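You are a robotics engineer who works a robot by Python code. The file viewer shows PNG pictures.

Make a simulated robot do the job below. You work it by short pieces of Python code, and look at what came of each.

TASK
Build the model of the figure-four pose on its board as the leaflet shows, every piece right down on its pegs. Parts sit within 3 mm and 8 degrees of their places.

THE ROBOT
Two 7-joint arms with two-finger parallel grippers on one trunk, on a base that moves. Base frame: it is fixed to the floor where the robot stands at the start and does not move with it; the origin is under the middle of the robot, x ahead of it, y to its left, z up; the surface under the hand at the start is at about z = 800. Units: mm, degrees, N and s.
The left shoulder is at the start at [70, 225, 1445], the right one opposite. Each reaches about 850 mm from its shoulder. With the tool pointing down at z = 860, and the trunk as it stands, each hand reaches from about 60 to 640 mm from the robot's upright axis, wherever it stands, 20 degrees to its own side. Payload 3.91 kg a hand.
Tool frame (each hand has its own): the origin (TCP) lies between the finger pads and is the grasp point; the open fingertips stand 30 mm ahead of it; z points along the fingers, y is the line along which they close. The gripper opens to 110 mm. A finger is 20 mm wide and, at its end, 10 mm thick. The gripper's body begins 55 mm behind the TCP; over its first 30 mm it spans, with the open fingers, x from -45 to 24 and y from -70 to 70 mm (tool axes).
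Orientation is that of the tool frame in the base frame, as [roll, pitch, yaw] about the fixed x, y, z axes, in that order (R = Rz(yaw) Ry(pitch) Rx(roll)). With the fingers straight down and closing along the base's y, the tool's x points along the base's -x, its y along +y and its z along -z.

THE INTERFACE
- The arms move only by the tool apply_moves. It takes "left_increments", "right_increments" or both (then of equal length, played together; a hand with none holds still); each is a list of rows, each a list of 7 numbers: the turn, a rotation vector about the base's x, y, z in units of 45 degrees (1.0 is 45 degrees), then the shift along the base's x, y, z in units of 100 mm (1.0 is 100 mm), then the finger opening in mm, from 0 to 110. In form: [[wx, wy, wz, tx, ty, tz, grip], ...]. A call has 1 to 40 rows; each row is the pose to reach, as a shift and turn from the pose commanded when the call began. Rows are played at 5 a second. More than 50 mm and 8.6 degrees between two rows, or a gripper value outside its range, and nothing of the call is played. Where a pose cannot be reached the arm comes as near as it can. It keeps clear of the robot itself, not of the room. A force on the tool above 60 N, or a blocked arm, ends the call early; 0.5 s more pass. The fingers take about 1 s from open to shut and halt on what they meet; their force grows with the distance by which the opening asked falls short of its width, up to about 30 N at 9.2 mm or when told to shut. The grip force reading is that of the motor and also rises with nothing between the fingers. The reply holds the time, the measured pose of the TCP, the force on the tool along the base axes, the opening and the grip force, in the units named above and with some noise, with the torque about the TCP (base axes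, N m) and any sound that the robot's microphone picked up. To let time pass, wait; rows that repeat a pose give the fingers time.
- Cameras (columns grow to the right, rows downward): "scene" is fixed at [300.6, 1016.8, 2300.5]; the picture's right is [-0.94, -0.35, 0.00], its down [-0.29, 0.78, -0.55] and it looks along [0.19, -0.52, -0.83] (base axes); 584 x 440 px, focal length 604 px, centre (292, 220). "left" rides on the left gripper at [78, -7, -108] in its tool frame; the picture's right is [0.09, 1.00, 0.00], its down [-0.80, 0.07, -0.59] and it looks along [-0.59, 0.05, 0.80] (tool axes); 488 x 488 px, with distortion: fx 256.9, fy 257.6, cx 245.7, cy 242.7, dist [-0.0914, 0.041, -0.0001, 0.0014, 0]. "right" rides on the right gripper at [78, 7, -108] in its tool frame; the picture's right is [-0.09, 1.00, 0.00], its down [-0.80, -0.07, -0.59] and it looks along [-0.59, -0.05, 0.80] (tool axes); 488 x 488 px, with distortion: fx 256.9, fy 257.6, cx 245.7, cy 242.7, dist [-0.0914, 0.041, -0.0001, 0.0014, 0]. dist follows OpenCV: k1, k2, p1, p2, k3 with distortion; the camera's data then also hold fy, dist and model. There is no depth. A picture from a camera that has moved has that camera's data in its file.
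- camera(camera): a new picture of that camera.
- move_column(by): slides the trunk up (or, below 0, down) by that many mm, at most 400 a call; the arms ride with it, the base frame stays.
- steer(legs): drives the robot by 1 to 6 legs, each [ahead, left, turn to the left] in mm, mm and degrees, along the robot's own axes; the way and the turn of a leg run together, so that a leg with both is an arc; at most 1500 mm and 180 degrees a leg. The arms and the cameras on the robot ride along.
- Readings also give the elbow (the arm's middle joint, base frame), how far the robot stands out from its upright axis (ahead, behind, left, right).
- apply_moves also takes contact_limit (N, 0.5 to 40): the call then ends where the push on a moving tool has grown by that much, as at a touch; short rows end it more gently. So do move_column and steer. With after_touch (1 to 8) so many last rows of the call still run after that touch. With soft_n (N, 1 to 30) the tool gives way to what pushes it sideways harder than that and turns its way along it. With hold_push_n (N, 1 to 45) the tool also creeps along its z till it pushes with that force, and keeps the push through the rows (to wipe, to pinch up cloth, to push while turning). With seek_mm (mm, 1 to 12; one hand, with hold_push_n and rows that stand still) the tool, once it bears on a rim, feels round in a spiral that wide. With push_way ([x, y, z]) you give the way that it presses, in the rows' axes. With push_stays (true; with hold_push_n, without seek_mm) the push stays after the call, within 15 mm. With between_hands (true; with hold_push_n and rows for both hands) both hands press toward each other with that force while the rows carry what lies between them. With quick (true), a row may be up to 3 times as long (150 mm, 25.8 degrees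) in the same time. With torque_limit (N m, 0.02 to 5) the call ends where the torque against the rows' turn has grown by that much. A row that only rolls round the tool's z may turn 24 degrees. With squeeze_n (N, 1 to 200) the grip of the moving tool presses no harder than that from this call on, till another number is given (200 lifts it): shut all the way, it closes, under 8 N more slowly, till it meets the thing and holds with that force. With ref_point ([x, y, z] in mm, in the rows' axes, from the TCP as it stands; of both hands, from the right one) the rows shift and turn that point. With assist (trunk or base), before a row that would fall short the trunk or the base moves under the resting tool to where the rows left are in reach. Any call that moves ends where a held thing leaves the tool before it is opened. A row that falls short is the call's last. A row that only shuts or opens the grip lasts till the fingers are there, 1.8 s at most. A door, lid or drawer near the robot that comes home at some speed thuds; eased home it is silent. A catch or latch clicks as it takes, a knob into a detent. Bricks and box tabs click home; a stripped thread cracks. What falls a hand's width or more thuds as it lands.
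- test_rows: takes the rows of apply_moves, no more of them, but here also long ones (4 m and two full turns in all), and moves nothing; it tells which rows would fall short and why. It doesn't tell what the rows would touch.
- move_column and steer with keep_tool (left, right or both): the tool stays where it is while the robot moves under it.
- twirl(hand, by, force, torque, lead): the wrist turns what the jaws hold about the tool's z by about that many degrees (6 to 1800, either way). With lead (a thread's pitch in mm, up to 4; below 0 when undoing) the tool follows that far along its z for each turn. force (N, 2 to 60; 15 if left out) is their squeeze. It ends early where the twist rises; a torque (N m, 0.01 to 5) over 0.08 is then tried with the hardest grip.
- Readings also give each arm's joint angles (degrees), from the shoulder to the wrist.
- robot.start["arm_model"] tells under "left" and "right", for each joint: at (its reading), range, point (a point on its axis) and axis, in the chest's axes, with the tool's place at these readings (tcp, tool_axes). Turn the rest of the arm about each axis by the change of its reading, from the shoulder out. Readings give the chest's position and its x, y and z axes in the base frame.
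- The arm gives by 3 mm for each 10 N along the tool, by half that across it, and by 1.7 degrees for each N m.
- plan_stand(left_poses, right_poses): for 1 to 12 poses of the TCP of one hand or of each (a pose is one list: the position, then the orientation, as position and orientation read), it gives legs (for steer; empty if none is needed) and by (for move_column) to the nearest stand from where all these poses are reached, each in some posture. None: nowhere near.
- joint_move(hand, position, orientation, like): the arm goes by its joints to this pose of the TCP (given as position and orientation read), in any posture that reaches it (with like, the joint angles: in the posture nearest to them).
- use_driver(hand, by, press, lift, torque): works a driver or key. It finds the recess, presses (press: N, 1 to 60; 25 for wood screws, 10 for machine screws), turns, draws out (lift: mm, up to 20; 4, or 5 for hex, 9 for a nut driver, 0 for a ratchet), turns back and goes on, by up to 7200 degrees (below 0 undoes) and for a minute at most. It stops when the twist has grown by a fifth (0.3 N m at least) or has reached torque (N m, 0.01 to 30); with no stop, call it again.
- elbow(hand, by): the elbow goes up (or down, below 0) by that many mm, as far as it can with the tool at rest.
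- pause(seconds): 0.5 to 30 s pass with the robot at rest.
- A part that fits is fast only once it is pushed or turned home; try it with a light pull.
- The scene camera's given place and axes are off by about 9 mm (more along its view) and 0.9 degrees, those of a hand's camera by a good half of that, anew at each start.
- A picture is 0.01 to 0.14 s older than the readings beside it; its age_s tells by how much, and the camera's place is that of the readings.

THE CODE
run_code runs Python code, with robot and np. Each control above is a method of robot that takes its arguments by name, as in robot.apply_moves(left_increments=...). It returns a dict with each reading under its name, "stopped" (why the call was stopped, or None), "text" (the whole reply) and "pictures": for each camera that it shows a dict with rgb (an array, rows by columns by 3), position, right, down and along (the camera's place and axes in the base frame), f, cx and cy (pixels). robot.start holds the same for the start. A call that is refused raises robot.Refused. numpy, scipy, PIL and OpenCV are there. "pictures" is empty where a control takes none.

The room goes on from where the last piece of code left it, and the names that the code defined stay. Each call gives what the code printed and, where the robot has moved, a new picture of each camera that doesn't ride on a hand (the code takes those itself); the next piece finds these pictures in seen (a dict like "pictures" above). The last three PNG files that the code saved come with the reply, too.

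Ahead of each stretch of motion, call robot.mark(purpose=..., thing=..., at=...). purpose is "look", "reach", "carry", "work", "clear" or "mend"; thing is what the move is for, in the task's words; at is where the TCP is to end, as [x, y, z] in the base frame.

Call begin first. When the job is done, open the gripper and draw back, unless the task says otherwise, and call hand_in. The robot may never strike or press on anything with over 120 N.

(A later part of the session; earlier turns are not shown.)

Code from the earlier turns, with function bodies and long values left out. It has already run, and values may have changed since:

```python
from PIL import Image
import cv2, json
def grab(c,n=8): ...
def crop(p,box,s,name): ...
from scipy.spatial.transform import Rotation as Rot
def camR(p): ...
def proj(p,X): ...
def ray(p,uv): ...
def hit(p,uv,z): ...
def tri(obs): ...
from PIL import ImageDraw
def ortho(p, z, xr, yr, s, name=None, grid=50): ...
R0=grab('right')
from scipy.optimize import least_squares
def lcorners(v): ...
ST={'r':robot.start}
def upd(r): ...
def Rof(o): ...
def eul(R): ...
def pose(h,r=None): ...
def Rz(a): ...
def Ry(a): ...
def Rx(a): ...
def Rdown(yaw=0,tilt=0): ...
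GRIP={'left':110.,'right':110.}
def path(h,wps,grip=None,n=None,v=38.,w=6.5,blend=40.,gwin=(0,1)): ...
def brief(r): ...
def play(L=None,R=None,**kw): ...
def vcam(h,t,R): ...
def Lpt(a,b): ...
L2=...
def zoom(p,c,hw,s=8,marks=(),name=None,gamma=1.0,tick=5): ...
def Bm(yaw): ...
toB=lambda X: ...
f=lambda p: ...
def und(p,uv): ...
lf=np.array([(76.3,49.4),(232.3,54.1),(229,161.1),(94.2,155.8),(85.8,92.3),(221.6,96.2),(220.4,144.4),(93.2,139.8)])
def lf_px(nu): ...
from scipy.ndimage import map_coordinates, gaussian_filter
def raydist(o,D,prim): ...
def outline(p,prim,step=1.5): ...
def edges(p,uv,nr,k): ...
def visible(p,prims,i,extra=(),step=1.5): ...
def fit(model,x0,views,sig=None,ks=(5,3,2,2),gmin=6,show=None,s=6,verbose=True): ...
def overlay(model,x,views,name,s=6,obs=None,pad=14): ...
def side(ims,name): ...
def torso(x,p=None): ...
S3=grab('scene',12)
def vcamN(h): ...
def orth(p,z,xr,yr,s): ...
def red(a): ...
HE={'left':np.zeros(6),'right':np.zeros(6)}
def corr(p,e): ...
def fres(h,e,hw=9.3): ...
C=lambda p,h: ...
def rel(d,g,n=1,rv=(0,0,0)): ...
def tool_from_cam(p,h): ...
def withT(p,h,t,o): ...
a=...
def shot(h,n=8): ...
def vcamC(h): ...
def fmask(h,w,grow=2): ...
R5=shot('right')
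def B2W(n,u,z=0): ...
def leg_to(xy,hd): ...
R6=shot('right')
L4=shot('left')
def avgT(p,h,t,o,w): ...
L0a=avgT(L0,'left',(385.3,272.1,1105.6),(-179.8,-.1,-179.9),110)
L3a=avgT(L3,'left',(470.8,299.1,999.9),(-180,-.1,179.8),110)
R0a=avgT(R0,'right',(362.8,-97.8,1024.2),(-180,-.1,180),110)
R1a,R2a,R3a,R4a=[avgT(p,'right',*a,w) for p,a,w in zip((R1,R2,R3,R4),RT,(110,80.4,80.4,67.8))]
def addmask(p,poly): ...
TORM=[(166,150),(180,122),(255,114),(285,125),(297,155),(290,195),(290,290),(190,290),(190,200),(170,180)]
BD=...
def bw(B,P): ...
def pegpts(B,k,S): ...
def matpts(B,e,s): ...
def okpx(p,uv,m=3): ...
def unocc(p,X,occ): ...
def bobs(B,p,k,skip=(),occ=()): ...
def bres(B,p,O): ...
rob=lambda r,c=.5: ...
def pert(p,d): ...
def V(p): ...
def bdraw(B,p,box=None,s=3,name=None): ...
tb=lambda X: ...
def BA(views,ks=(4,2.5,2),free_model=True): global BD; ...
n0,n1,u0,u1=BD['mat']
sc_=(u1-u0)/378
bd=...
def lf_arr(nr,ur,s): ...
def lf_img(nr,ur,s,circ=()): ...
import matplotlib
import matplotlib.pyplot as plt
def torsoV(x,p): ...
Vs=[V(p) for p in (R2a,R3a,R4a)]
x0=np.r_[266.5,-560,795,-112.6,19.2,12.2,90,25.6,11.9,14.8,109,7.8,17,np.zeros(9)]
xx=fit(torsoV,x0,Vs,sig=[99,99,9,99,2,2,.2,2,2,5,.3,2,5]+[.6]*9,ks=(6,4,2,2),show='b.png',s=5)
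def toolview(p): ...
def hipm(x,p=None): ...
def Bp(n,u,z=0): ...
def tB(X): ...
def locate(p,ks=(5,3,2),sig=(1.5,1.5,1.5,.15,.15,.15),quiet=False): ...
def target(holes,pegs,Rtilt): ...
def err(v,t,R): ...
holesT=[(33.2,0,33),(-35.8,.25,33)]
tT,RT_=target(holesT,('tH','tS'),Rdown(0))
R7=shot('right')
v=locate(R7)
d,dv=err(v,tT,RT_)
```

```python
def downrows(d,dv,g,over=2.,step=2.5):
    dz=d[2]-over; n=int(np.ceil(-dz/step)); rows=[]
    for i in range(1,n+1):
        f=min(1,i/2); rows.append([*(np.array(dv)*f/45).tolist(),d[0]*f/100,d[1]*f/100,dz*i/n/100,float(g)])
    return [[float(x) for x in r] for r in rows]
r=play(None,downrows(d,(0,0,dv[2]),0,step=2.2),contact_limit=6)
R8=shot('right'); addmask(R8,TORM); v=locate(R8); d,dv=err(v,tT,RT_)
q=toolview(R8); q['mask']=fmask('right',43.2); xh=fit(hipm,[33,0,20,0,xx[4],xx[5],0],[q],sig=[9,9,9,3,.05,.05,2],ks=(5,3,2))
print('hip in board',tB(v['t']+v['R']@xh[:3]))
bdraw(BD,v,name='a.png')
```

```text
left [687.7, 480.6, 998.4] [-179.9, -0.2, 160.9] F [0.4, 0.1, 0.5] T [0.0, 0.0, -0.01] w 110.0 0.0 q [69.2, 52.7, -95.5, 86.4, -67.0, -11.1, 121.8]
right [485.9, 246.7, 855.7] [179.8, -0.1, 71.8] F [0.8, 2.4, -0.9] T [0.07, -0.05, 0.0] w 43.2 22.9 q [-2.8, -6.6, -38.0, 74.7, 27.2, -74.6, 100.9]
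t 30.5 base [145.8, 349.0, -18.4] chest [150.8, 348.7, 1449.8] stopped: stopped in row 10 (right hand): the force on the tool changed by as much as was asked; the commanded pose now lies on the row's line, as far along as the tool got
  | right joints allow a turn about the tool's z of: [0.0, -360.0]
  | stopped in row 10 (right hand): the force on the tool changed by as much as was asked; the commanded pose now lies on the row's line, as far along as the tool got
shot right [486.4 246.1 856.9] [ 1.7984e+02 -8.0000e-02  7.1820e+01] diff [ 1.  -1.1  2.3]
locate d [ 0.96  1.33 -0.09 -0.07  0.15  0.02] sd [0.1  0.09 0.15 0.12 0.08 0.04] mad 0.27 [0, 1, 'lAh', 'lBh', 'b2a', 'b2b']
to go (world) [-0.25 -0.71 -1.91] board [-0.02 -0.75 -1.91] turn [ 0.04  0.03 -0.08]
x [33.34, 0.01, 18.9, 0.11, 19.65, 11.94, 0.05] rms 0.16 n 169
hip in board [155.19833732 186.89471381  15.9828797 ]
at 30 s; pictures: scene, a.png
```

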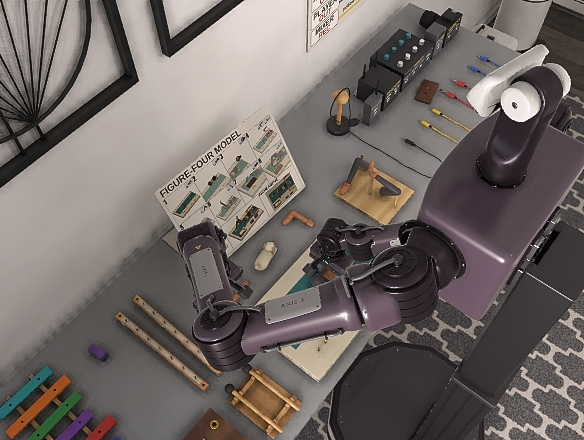

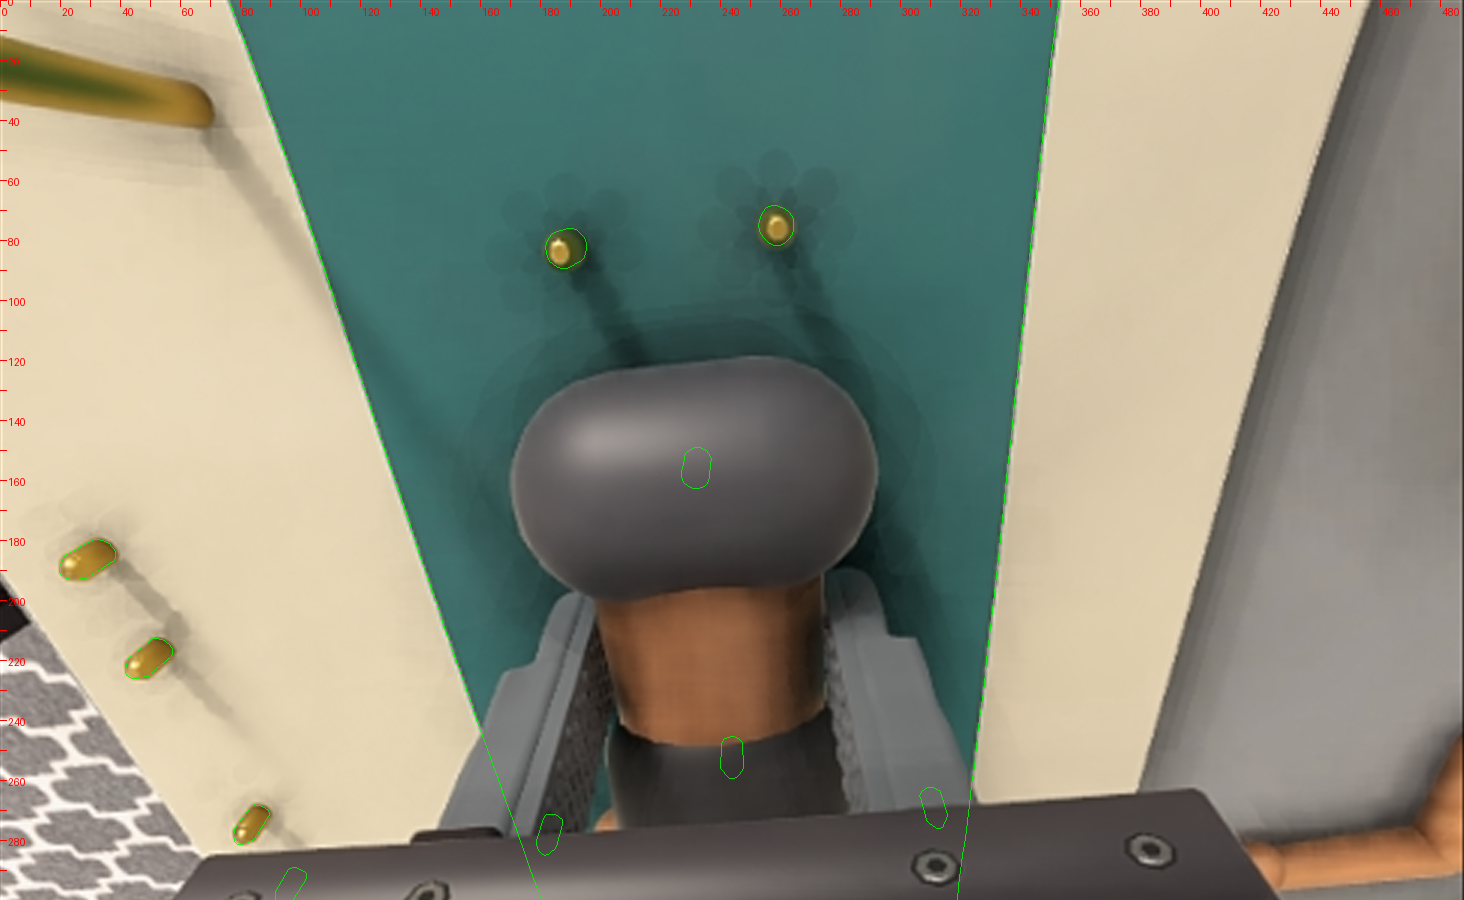

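```python
robot.mark(purpose='work',thing='torso: press down on its pegs',at=[float(x) for x in tT])
uh=Rz(BD['yaw'])[:,1]; nh=Rz(BD['yaw'])[:,0]
dd=uh*.4+np.array([0,0,-5.])
r=play(None,rel(dd,0,4)+rel(dd,0,1)*2,contact_limit=18)
R9=shot('right'); addmask(R9,TORM); v=locate(R9); d,dv=err(v,tT,RT_)
q=toolview(R9); q['mask']=fmask('right',43.2); xh=fit(hipm,[33,0,20,0,xx[4],xx[5],0],[q],sig=[9,9,9,3,.05,.05,2],ks=(5,3,2))
print('hip in board',tB(v['t']+v['R']@xh[:3]))
```

```text
left [687.7, 479.6, 998.7] [-180.0, -0.1, 160.9] F [-0.3, -0.1, -0.7] T [-0.03, 0.0, 0.0] w 110.0 0.0 q [69.1, 52.6, -95.5, 86.1, -66.9, -11.0, 121.6]
right [486.3, 246.8, 855.8] [-180.0, -0.2, 71.9] F [-2.2, -1.2, 13.1] T [0.18, 0.17, 0.0] w 43.2 22.5 q [-2.6, -7.1, -37.5, 74.0, 27.0, -74.5, 100.7]
t 31.8 base [145.7, 349.0, -18.4] chest [149.6, 348.6, 1450.1] stopped: None
  | right joints allow a turn about the tool's z of: [0.0, -360.0]
shot right [485.7 246.2 855.9] [-1.7994e+02 -1.6000e-01  7.1840e+01] diff [-1.3 -1.2  0.3]
locate d [ 1.89  1.29  0.28 -0.07  0.13  0.01] sd [0.09 0.1  0.14 0.12 0.08 0.04] mad 0.25 [0, 1, 'lAh', 'lBh', 'b2a', 'b2b']
to go (world) [-0.46 -0.7  -1.35] board [-0.21 -0.81 -1.35] turn [-0.09 -0.14 -0.09]
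x [33.34, 0.0, 18.98, 0.14, 19.65, 11.95, 0.03] rms 0.16 n 169
hip in board [155.31240281 186.97682581  15.39567187]
at 32 s; pictures: scene
```

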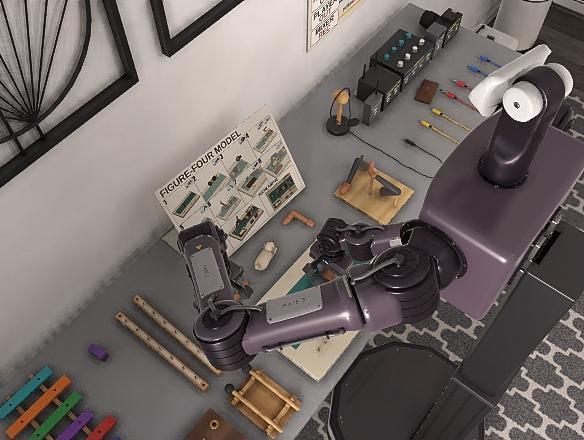

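```python
dd=np.array([0,0,-3.3])
r=play(None,rel(dd,0,3)+rel(dd,0,1)*2)
R10=shot('right'); addmask(R10,TORM); v=locate(R10); d,dv=err(v,tT,RT_)
q=toolview(R10); q['mask']=fmask('right',43.2); xh=fit(hipm,[33,0,20,0,xx[4],xx[5],0],[q],sig=[9,9,9,3,.05,.05,2],ks=(5,3,2))
print('hip in board',tB(v['t']+v['R']@xh[:3]))
def headm(x,p=None):
    X,Y,z1,yaw,r1,a2,z2,r2=x; c=np.array([X,Y,z1]); b=c+Rz(yaw)@np.array([a2,0,0]); b[2]=z2
    return [(c,r1,c+1e-3,r1),(b,r2,b+1e-3,r2)],[]
v0=V(R0a); print(hit(v0,(308,25),818),hit(v0,(280,35),810))
S4=grab('scene',8); print(hit(S3,(431,226.5),818),hit(S3,(431.5,219),810))
side([zoom(R0,(302,30),(45,30),10,gamma=.7),zoom(S3,(431,225),(20,20),15,gamma=.7)],'a.png')
```

```text
left [687.7, 480.0, 998.7] [-180.0, -0.1, 160.9] F [-0.5, 0.4, 0.2] T [-0.02, 0.02, -0.02] w 110.0 0.1 q [69.1, 52.5, -95.6, 85.9, -66.9, -11.0, 121.5]
right [485.0, 246.3, 854.5] [179.8, -0.5, 71.9] F [-2.5, -1.8, 21.1] T [0.17, 0.0, 0.07] w 43.3 23.0 q [-2.7, -7.1, -37.3, 74.0, 26.8, -74.0, 100.6]
t 33.0 base [145.7, 349.0, -18.4] chest [148.8, 348.0, 1449.8] stopped: None
  | right joints allow a turn about the tool's z of: [0.0, -360.0]
shot right [485.4 246.5 855.1] [179.81  -0.43  71.9 ] diff [0.9 0.4 1.2]
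locate d [ 2.07  0.95  0.58 -0.09  0.08 -0.03] sd [0.1  0.1  0.14 0.12 0.08 0.04] mad 0.24 [0, 1, 'lAh', 'lBh', 'b2a', 'b2b']
to go (world) [-0.4  -0.66 -0.81] board [-0.17 -0.76 -0.81] turn [-0.27  0.23 -0.12]
x [33.32, 0.03, 18.58, 0.12, 19.65, 11.94, 0.06] rms 0.16 n 169
hip in board [155.37669047 186.99483857  15.42003871]
[261.74554366 -22.09728148 818.        ] [266.80035753 -48.68103592 810.        ]
[255.9369328  -20.12910647 818.        ] [260.43802394 -52.12801407 810.        ]
at 33 s; pictures: scene, a.png
```

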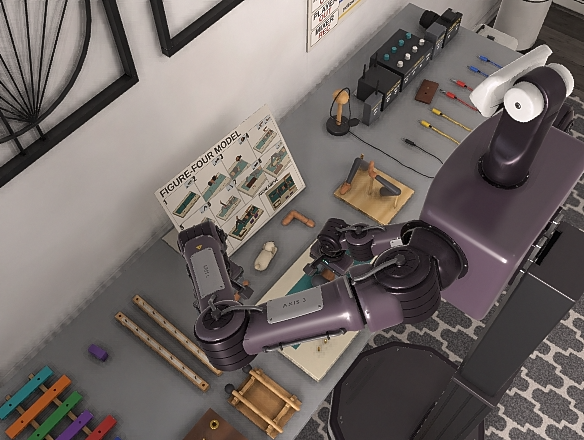

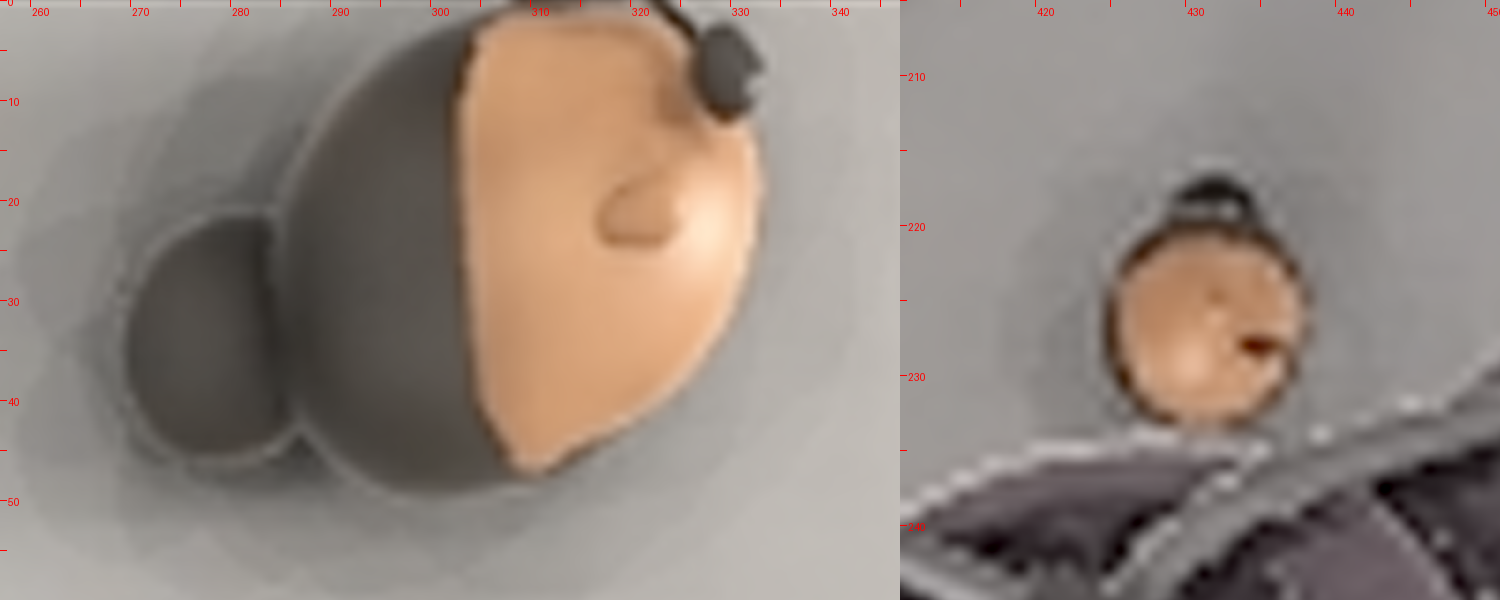

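```python
def shift(a,b,box):
    x0,y0,x1,y1=box; f=lambda p:((p['f32'][...,0]-p['f32'][...,2])/(p['f32'].sum(-1)+10))[y0:y1,x0:x1].astype(np.float32)
    W=np.eye(2,3,dtype=np.float32); cc,W=cv2.findTransformECC(f(a),f(b),W,cv2.MOTION_TRANSLATION,(3,100,1e-5),None,3); return W[:,2].astype(float).round(2)
for p in (R6,R7,R8,R9,R10):
    print('chest edge',shift(R5,p,(208,232,272,258)),'hip edge',shift(R5,p,(203,186,268,208)))
side([zoom(p,(232,195),(70,85),5,gamma=.7) for p in (R5,R10)],'a.png')
```

```text
chest edge [-0.8   0.14] hip edge [1.27 0.2 ]
chest edge [-0.61  0.16] hip edge [0.85 0.2 ]
chest edge [-0.63  0.11] hip edge [0.65 0.02]
chest edge [-0.9   0.14] hip edge [ 0.67 -0.11]
chest edge [-1.28  0.8 ] hip edge [1.37 0.1 ]
at 33 s; pictures: a.png
```

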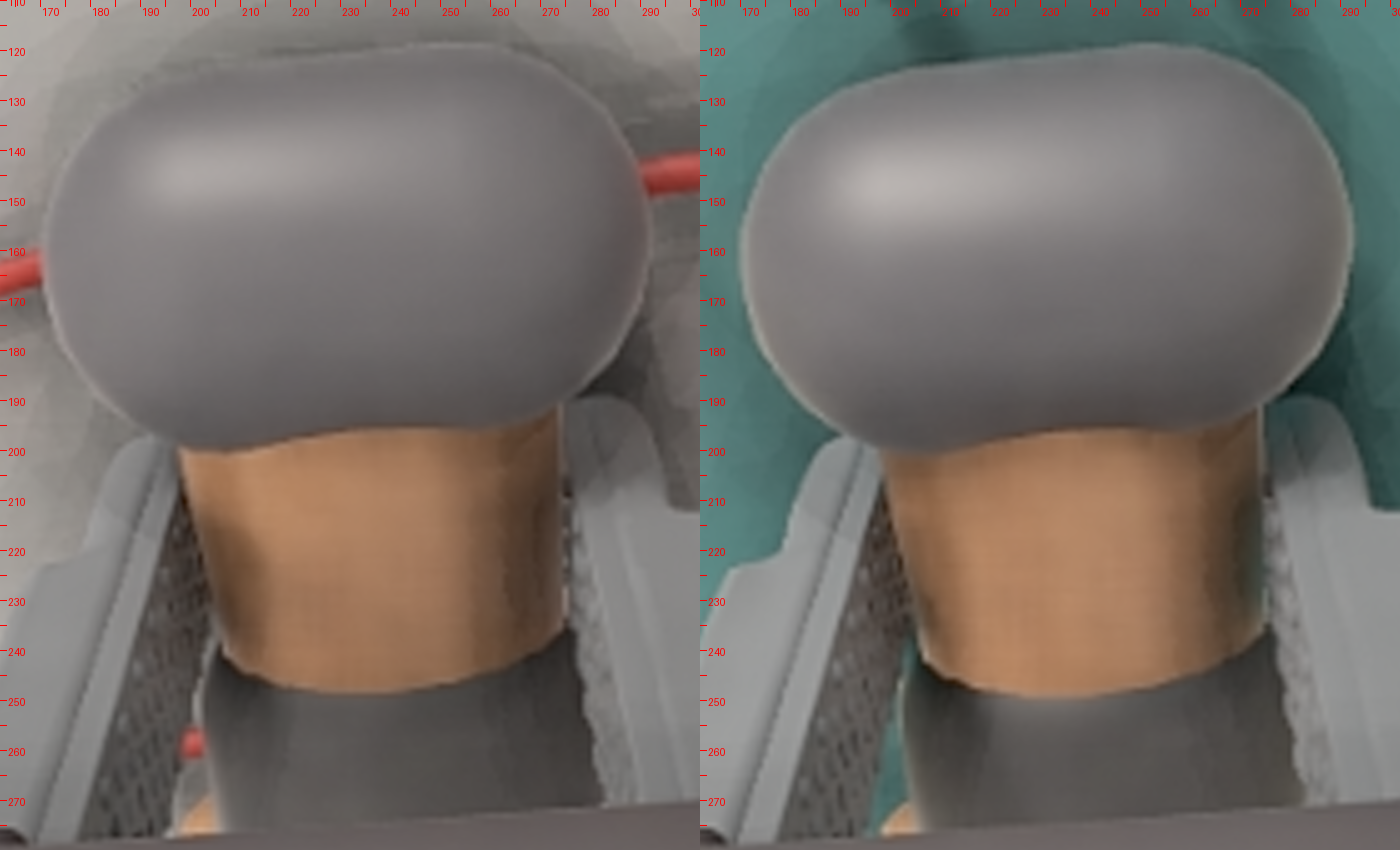

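```python
hp=np.array([261.5,-22,0]); yawH=-79.5; p0,R0_=pose('right')
wp=[(p0+[0,0,65],None),(hp+[0,0,885],Rdown(yawH))]
print(robot.test_rows(right_increments=path('right',wp+[(hp+[0,0,833],None)]))['text'])
print(robot.test_rows(right_increments=path('right',wp+[(hp+[0,0,833],None),(hp+[0,0,900],None),(Bp(155.4,43,90),Rdown(-108.2)),(Bp(155.4,43,33),None)],n=36))['text'])
print(ST['r']['right_elbow'])
```

```text
every row is in reach
every row is in reach
[159.4, 156.9, 1145.9]
at 33 s; pictures: scene
```

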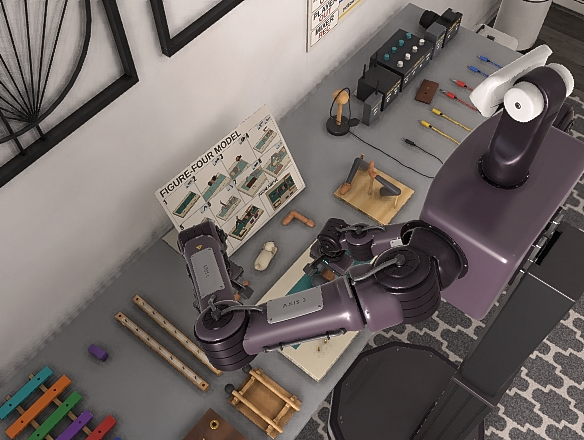

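```python
def release(h,unload,g,up,thing,n=4,extra=(0,0,0)):
    p0,_=pose(h); e=np.array(extra,float)
    robot.mark(purpose='clear',thing=thing,at=[float(x) for x in p0+e+[0,0,up]])
    rows=[[0,0,0,0,0,unload/100,GRIP[h]]] if unload>0.3 else []
    rows+=[[0,0,0,0,0,unload/100,float(g)]]
    for f in ([.15,.45,.8,1] if n==4 else np.linspace(0,1,n+1)[1:]):
        fe=max(0,(f-.45)/.55); rows.append([0,0,0,e[0]*fe/100,e[1]*fe/100,(unload+up*f)/100,float(g)])
    rows=[[float(x) for x in r] for r in rows]
    return play(rows,None) if h=='left' else play(None,rows)
r=release('right',6,72,65,'torso')
R11=shot('right')
zoom(R11,(244,150),(244,150),3,name='b.png',tick=10)
robot.mark(purpose='reach',thing='head',at=[float(x) for x in hp+[0,0,833]])
r=play(None,path('right',[(hp+[25,70,925],Rdown(yawH-6)),(hp+[0,0,885],Rdown(yawH))],grip=72))
R12=shot('right'); zoom(R12,(244,150),(244,150),3,name='a.png',tick=10)
```

```text
left [688.6, 480.7, 997.7] [-180.0, -0.2, 160.9] F [0.0, -0.7, 0.6] T [-0.03, 0.0, -0.03] w 110.0 0.0 q [69.2, 52.8, -95.5, 86.4, -66.9, -11.1, 121.7]
right [486.4, 245.5, 916.6] [-179.9, 0.0, 71.8] F [0.2, -0.1, -0.6] T [-0.01, -0.01, 0.03] w 72.1 0.1 q [-1.4, -1.6, -44.5, 86.7, 33.2, -86.1, 100.7]
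t 35.0 base [145.8, 349.0, -18.4] chest [151.9, 348.5, 1449.0] stopped: None
  | right joints allow a turn about the tool's z of: [50.0, -360.0]
shot right [486.3 245.4 917.2] [-1.799e+02  6.000e-02  7.186e+01] diff [-0.2 -0.2  1.2]
left [687.6, 479.4, 998.6] [-180.0, -0.1, 160.9] F [0.4, 0.6, -0.6] T [0.0, -0.03, 0.01] w 110.0 0.0 q [69.1, 52.7, -95.5, 86.1, -66.9, -11.0, 121.5]
right [259.2, -20.7, 887.7] [179.9, 0.1, 100.5] F [0.0, 0.9, -0.8] T [0.01, 0.0, -0.04] w 72.1 0.0 q [-35.7, -5.8, 23.8, 109.5, -31.3, -71.7, 68.0]
t 38.4 base [145.7, 349.0, -18.4] chest [149.5, 347.9, 1449.2] stopped: None
  | right joints allow a turn about the tool's z of: [10.0, -330.0]
shot right [259.4 -21.2 888. ] [1.7980e+02 1.4000e-01 1.0046e+02] diff [ 0.3 -0.9  0.6]
at 38 s; pictures: scene, b.png, a.png
```

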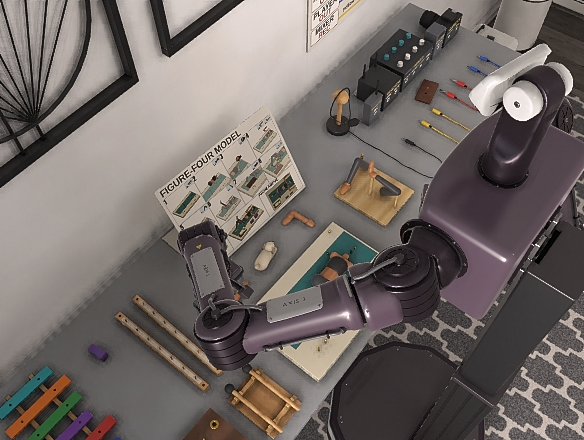

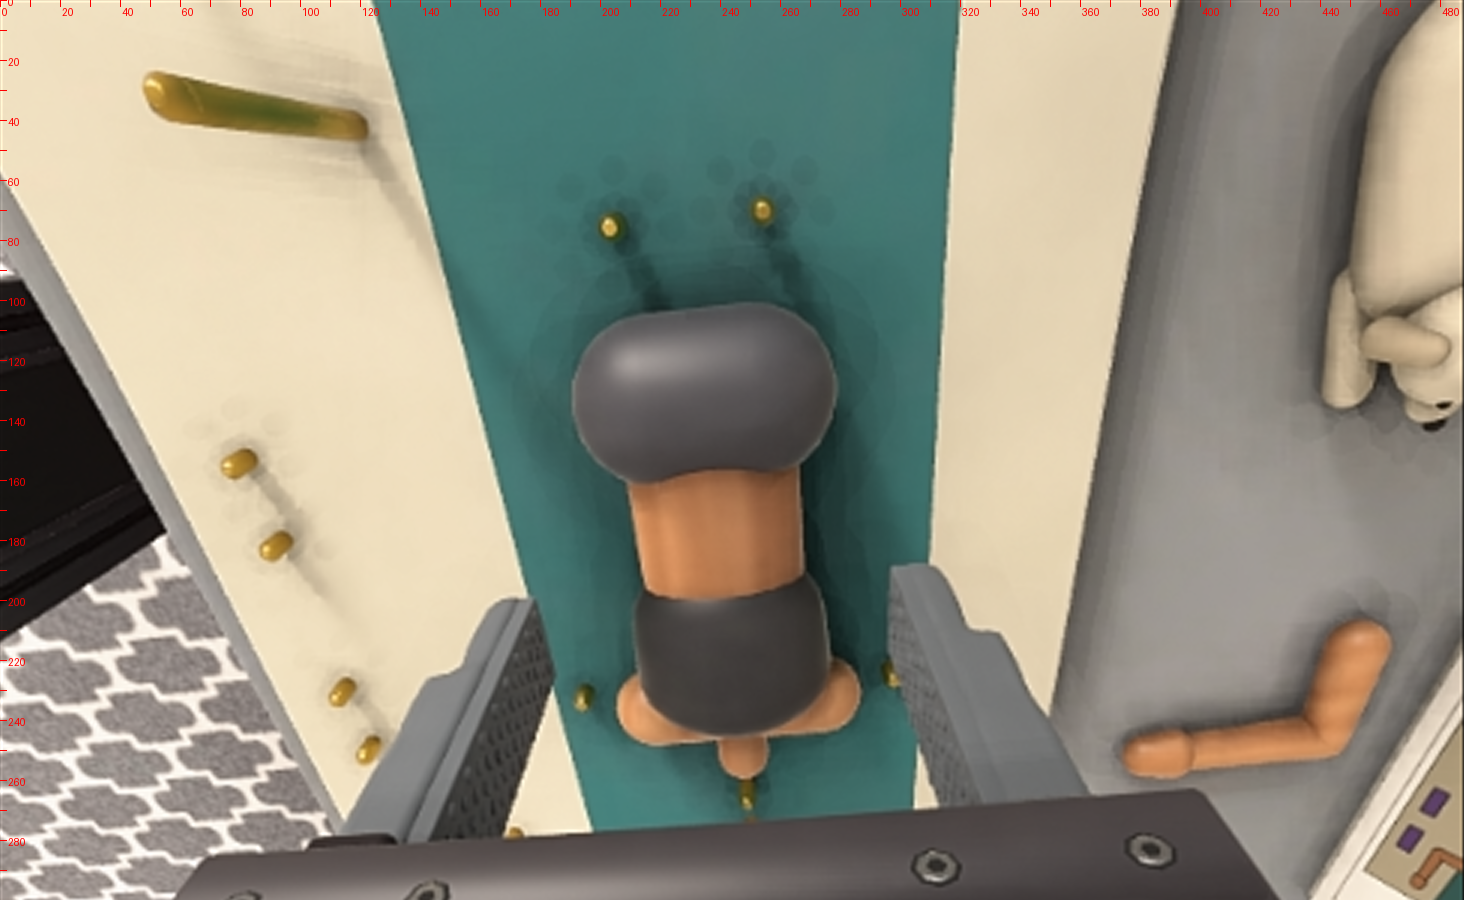

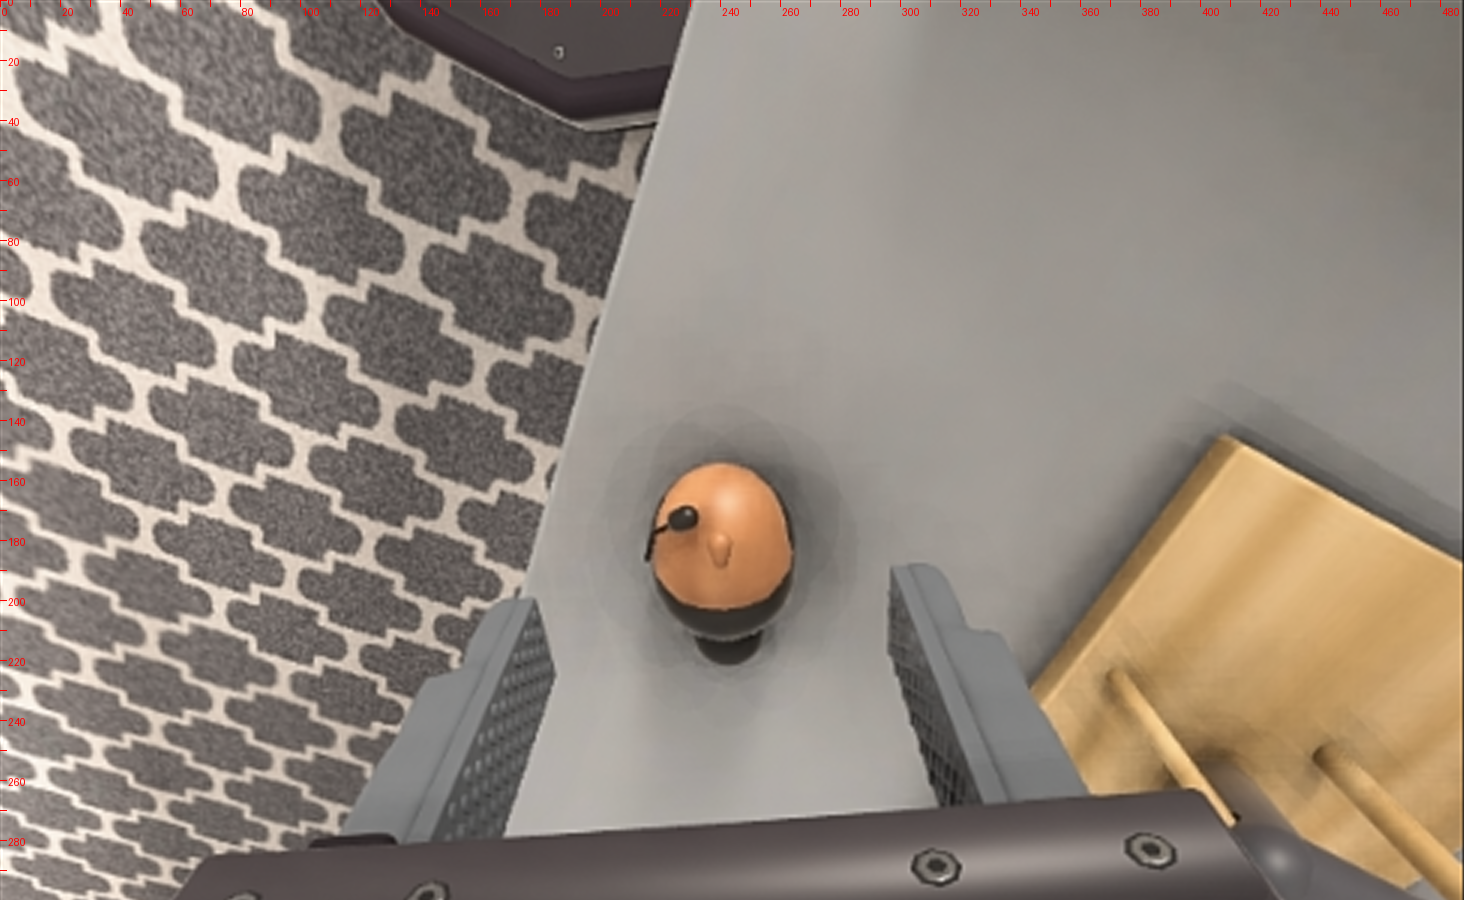

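```python
def torsoB(x,p=None):
    n,u,z,yaw,pit,rol=x; Rm=Rz(BD['yaw']-90+yaw)@Ry(pit)@Rx(rol); y=xx[:13].copy(); y[:4]=0
    pr,ex=torso(y); o=Bp(n,u,z)-Rm@np.array([0,0,xx[4]]); f=lambda L:[(o+Rm@a,ra,o+Rm@b,rb) for a,ra,b,rb in L]
    return f(pr),f(ex)
xTB=np.array([155.3,187,14,0,0,0]); OCC=[q for L in torsoB(xTB) for q in L]
R11['occ']=OCC; v=locate(R11); xTB=fit(torsoB,xTB,[v],sig=[5,5,5,3,3,3],ks=(4,2,2),show='b.png')
def headm(x,p=None):
    X,Y,z1,yaw,r1,a2,z2,r2,a3,z3,r3=x[:11]; T=lambda a,z:np.array([X,Y,z])+Rz(yaw)@np.array([a,0,0])
    off=x[11+3*p['i']:14+3*p['i']] if (p is not None and 'i' in p and len(x)>11) else 0
    mic=T(-8,z1+12)+Rz(yaw)@np.array([0,-17,0])
    return [(T(0,z1)+off,r1,T(a3,z3)+off,r3),(T(a2,z2)+off,r2,T(a2+1e-3,z2)+off,r2)],[(mic+off,6,mic+off+Rz(yaw)@np.array([-8,8,6]),7)]
Vs=[V(R0a),V(R12)]
for i,p in enumerate(Vs): p['i']=i
xH=fit(headm,np.r_[262,-25,816,-79.5,19.5,25,811,9.5,-11,819,13.5,np.zeros(6)],Vs,sig=[9,9,9,9,3,3,4,2,3,4,3]+[.5]*6,ks=(6,4,2,2),show='a.png',s=10)
```

```text
locate d [ 1.89  1.7   0.21 -0.07  0.2   0.07] sd [0.15 0.14 0.14 0.08 0.08 0.04] mad 0.21 [0, 1, 'h1', 'aNs', 'lAh', 'lBh', 'b1b', 'b2a', 'b2b', 'post']
x [155.58, 187.2, 16.15, 0.25, -0.3, -0.32] rms 0.13 n 195
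x [261.63, -25.27, 807.98, -81.55, 18.43, 24.69, 809.8, 9.72, -9.17, 821.61, 16.32, 0.71, 0.14, 0.03, -0.71, -0.14, -0.03] rms 0.31 n 225
at 38 s; pictures: b.png, a.png
```

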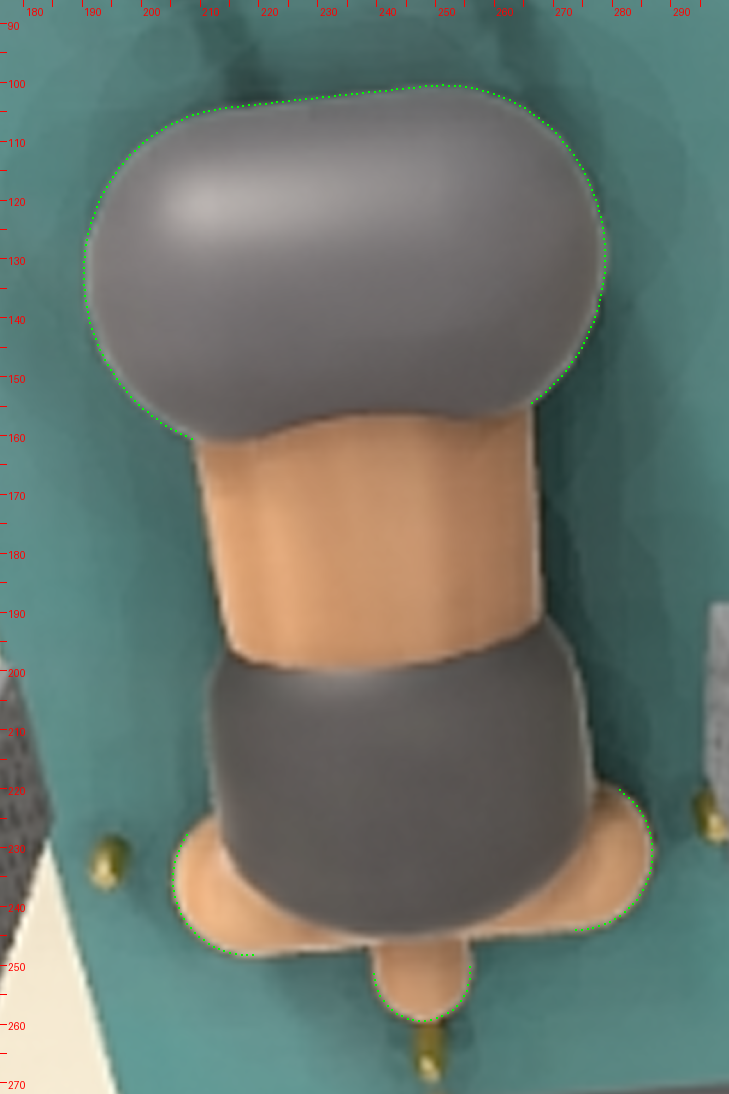

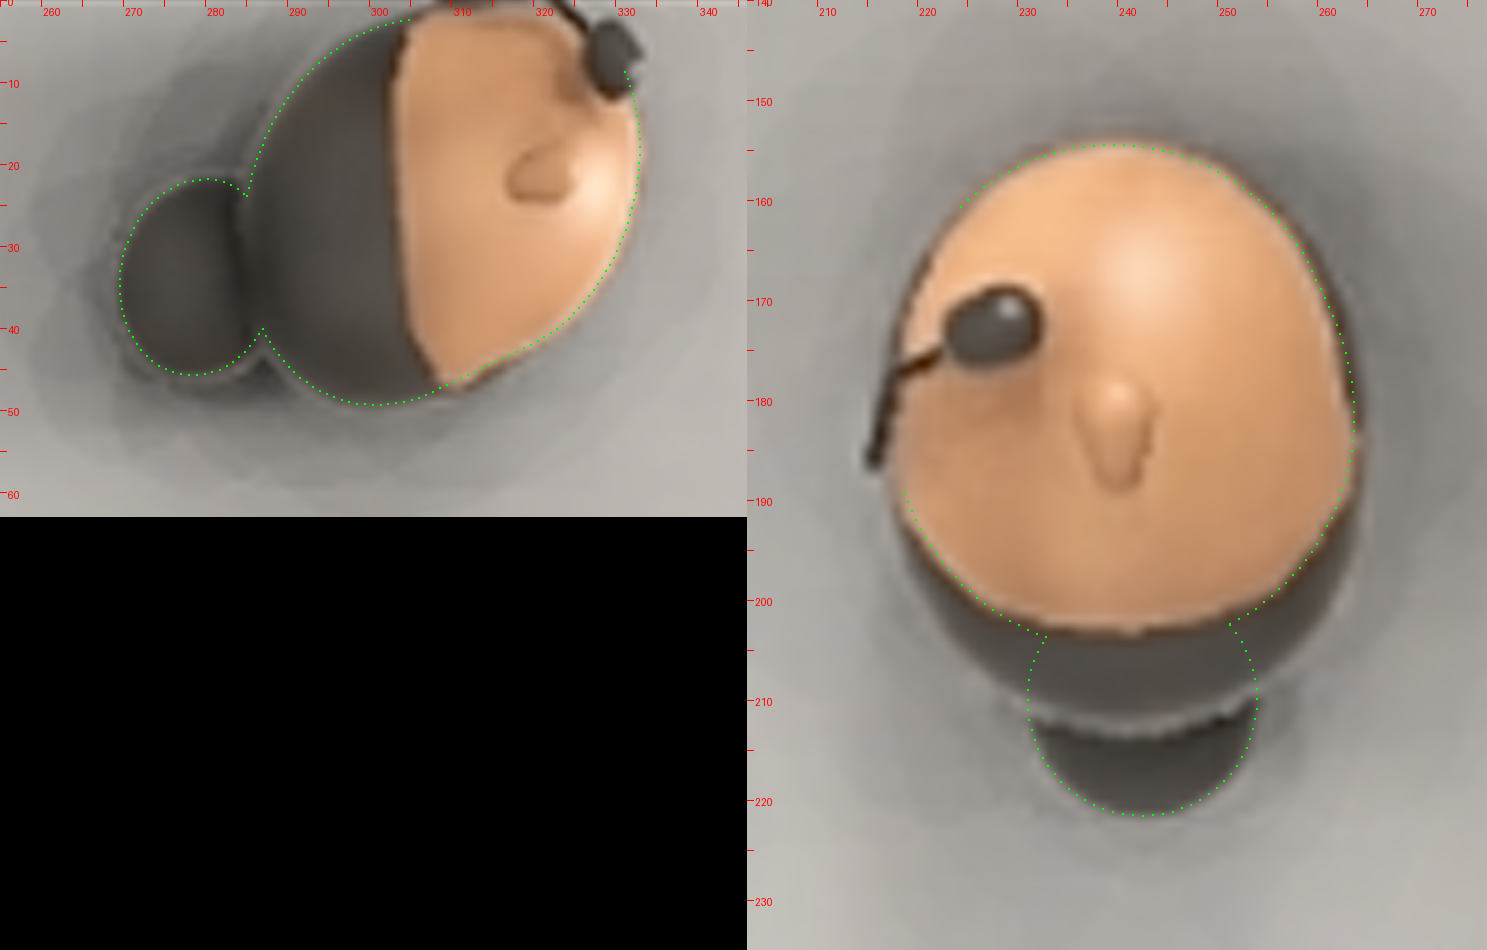

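```python
VW=[L0a,L3a,R0a,L4,R6,R7,R9,R11]; BA(VW,ks=(2.5,2))
Vs=[V(R0a),V(R12)]
for i,p in enumerate(Vs): p['i']=i
m=np.zeros((488,488),np.uint8); cv2.fillPoly(m,[np.int32([(221,193),(232,199),(250,199),(260,192),(257,201),(248,207),(232,207),(223,200)])],1); Vs[1]['mask']=Vs[1]['mask']|(m>0)
xH=fit(headm,np.r_[261.6,-25.5,817,-81,19.,25,810,9.7,-10,820,14.5,np.zeros(6)],Vs,sig=[9,9,9,9,3,3,4,2,3,4,3]+[.5]*6,ks=(3,2,2,2),show='a.png',s=10)
```

```text
left 554 mad 0.11 d [ 0.5  -0.54  0.37  0.01 -0.06  0.  ]
left 631 mad 0.11 d [-0.5  -0.1  -0.53  0.    0.02  0.01]
right 198 mad 0.09 d [-0.5  -0.24  0.26  0.01  0.   -0.01]
left 91 mad 0.13 d [-0.96 -0.64  0.1  -0.02  0.04 -0.01]
right 239 mad 0.15 d [-0.18  0.16 -0.27  0.    0.   -0.03]
right 242 mad 0.18 d [ 0.2   0.21 -0.53 -0.01  0.    0.02]
right 226 mad 0.2 d [ 0.89  0.43  0.32 -0.    0.03 -0.02]
right 407 mad 0.14 d [ 0.55  0.73  0.29  0.01 -0.04  0.03]
o [291.23 149.78 822.44] yaw -18.222 mat [ 95.43 214.99   4.2  373.62] r [2.61 2.74 2.67] h [11.7 19.6 70.2] rt [1.94 1.48 1.54] sd [0.29 0.44 0.43 0.07]
{'tH': [155.1, 185.9], 'tS': [155.3, 116.9], 'h1': [155.3, 51.1], 'h2': [155.3, 33.0], 'aNs': [105.9, 96.2], 'aNh': [66.2, 35.1], 'aFs': [204.5, 96.1], 'lAh': [172.1, 223.8], 'lAf': [172.3, 318.4], 'lBh': [138.4, 223.9], 'd1': [48.4, 309.8], 'd2': [48.3, 338.0], 'b1a': [27.3, 82.2], 'b1b': [27.4, 106.1], 'b2a': [27.4, 157.0], 'b2b': [27.4, 180.9], 'post': [84.3, 248.2], 'aFh': [244.1, 35.5]}
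left [ 4.59 -2.9  10.01 -0.21  0.12 -0.13] sd [0.32 0.32 0.38 0.09 0.09 0.07] [ 74.8  -2.1 -98.7] 0.6
right [ 4.17  2.44 -4.13 -0.16  0.14  0.19] sd [0.29 0.23 0.36 0.06 0.08 0.07] [  78.1   11.2 -113.3] 0.8
x [262.09, -27.0, 816.8, -82.32, 18.01, 23.22, 809.55, 9.69, -11.55, 820.82, 15.62, 0.57, 0.14, 0.03, -0.57, -0.14, -0.03] rms 0.22 n 230
at 38 s; pictures: a.png
```

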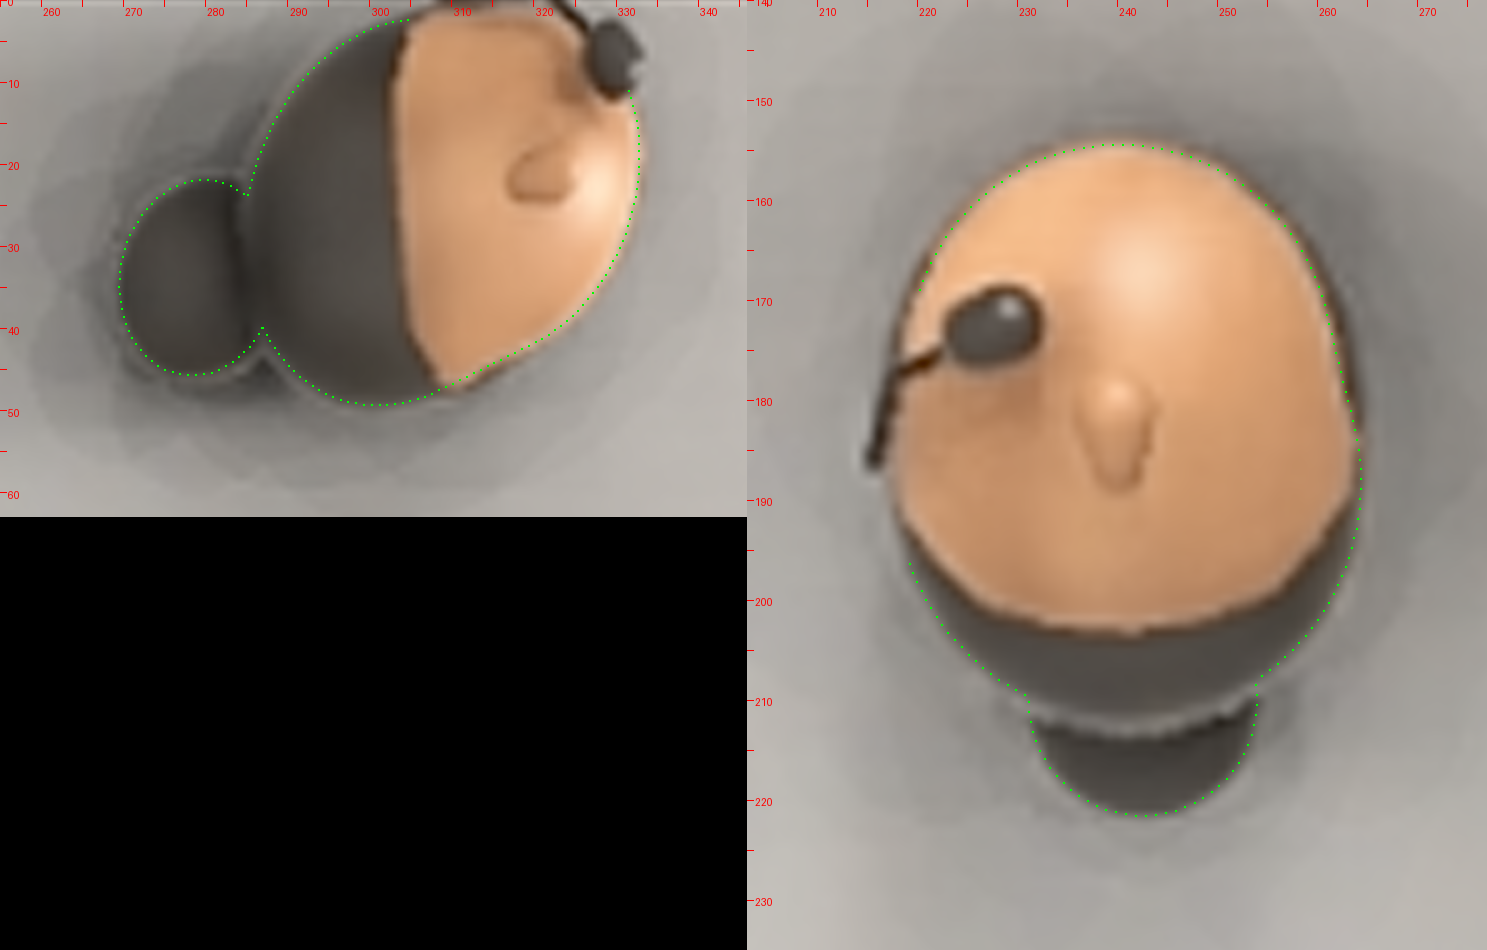

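```python
yawH=xH[3]; gH=np.array([xH[0],xH[1],0])+Rz(yawH)@np.array([3,0,0])-np.r_[xH[14:16],0]
robot.mark(purpose='reach',thing='head',at=[float(gH[0]),float(gH[1]),833.5])
r=play(None,path('right',[(gH+[0,0,862],Rdown(yawH)),(gH+[0,0,833.5],None)],grip=56,n=6,blend=10))
R13=shot('right')
Vs=[V(R0a),V(R12),V(R13)]
for i,p in enumerate(Vs): p['i']=i
Vs[1]['mask']=Vs[1]['mask']|(m>0)
xH=fit(headm,np.r_[xH,0,0,0],Vs,sig=[9,9,9,9,3,3,4,2,3,4,3]+[.5]*9,ks=(4,3,2,2),show='a.png',s=10)
zoom(R13,(244,200),(100,90),6,name='b.png',tick=10)
```

```text
left [687.8, 479.2, 998.5] [-180.0, -0.2, 160.9] F [-0.5, 1.3, 0.2] T [0.0, 0.03, -0.03] w 110.0 0.1 q [69.1, 52.7, -95.5, 86.1, -66.9, -11.0, 121.5]
right [264.8, -30.9, 833.1] [180.0, -0.2, 97.6] F [-0.3, -0.4, -0.9] T [0.0, -0.02, 0.04] w 61.5 0.2 q [-31.4, -0.8, 20.2, 96.8, -24.2, -64.8, 67.8]
t 40.8 base [145.8, 349.0, -18.4] chest [149.8, 347.6, 1449.2] stopped: None
  | right joints allow a turn about the tool's z of: [30.0, -340.0]
shot right [264.9 -31.4 833.2] [179.98  -0.24  97.64] diff [ 0.2 -0.9  0.2]
x [262.25, -27.39, 816.86, -82.35, 17.8, 22.86, 809.55, 9.66, -11.89, 820.47, 15.64, 0.58, 0.17, 0.1, -0.66, -0.22, -0.11, 0.09, 0.04, 0.01] rms 0.21 n 364
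at 41 s; pictures: scene, a.png, b.png
```

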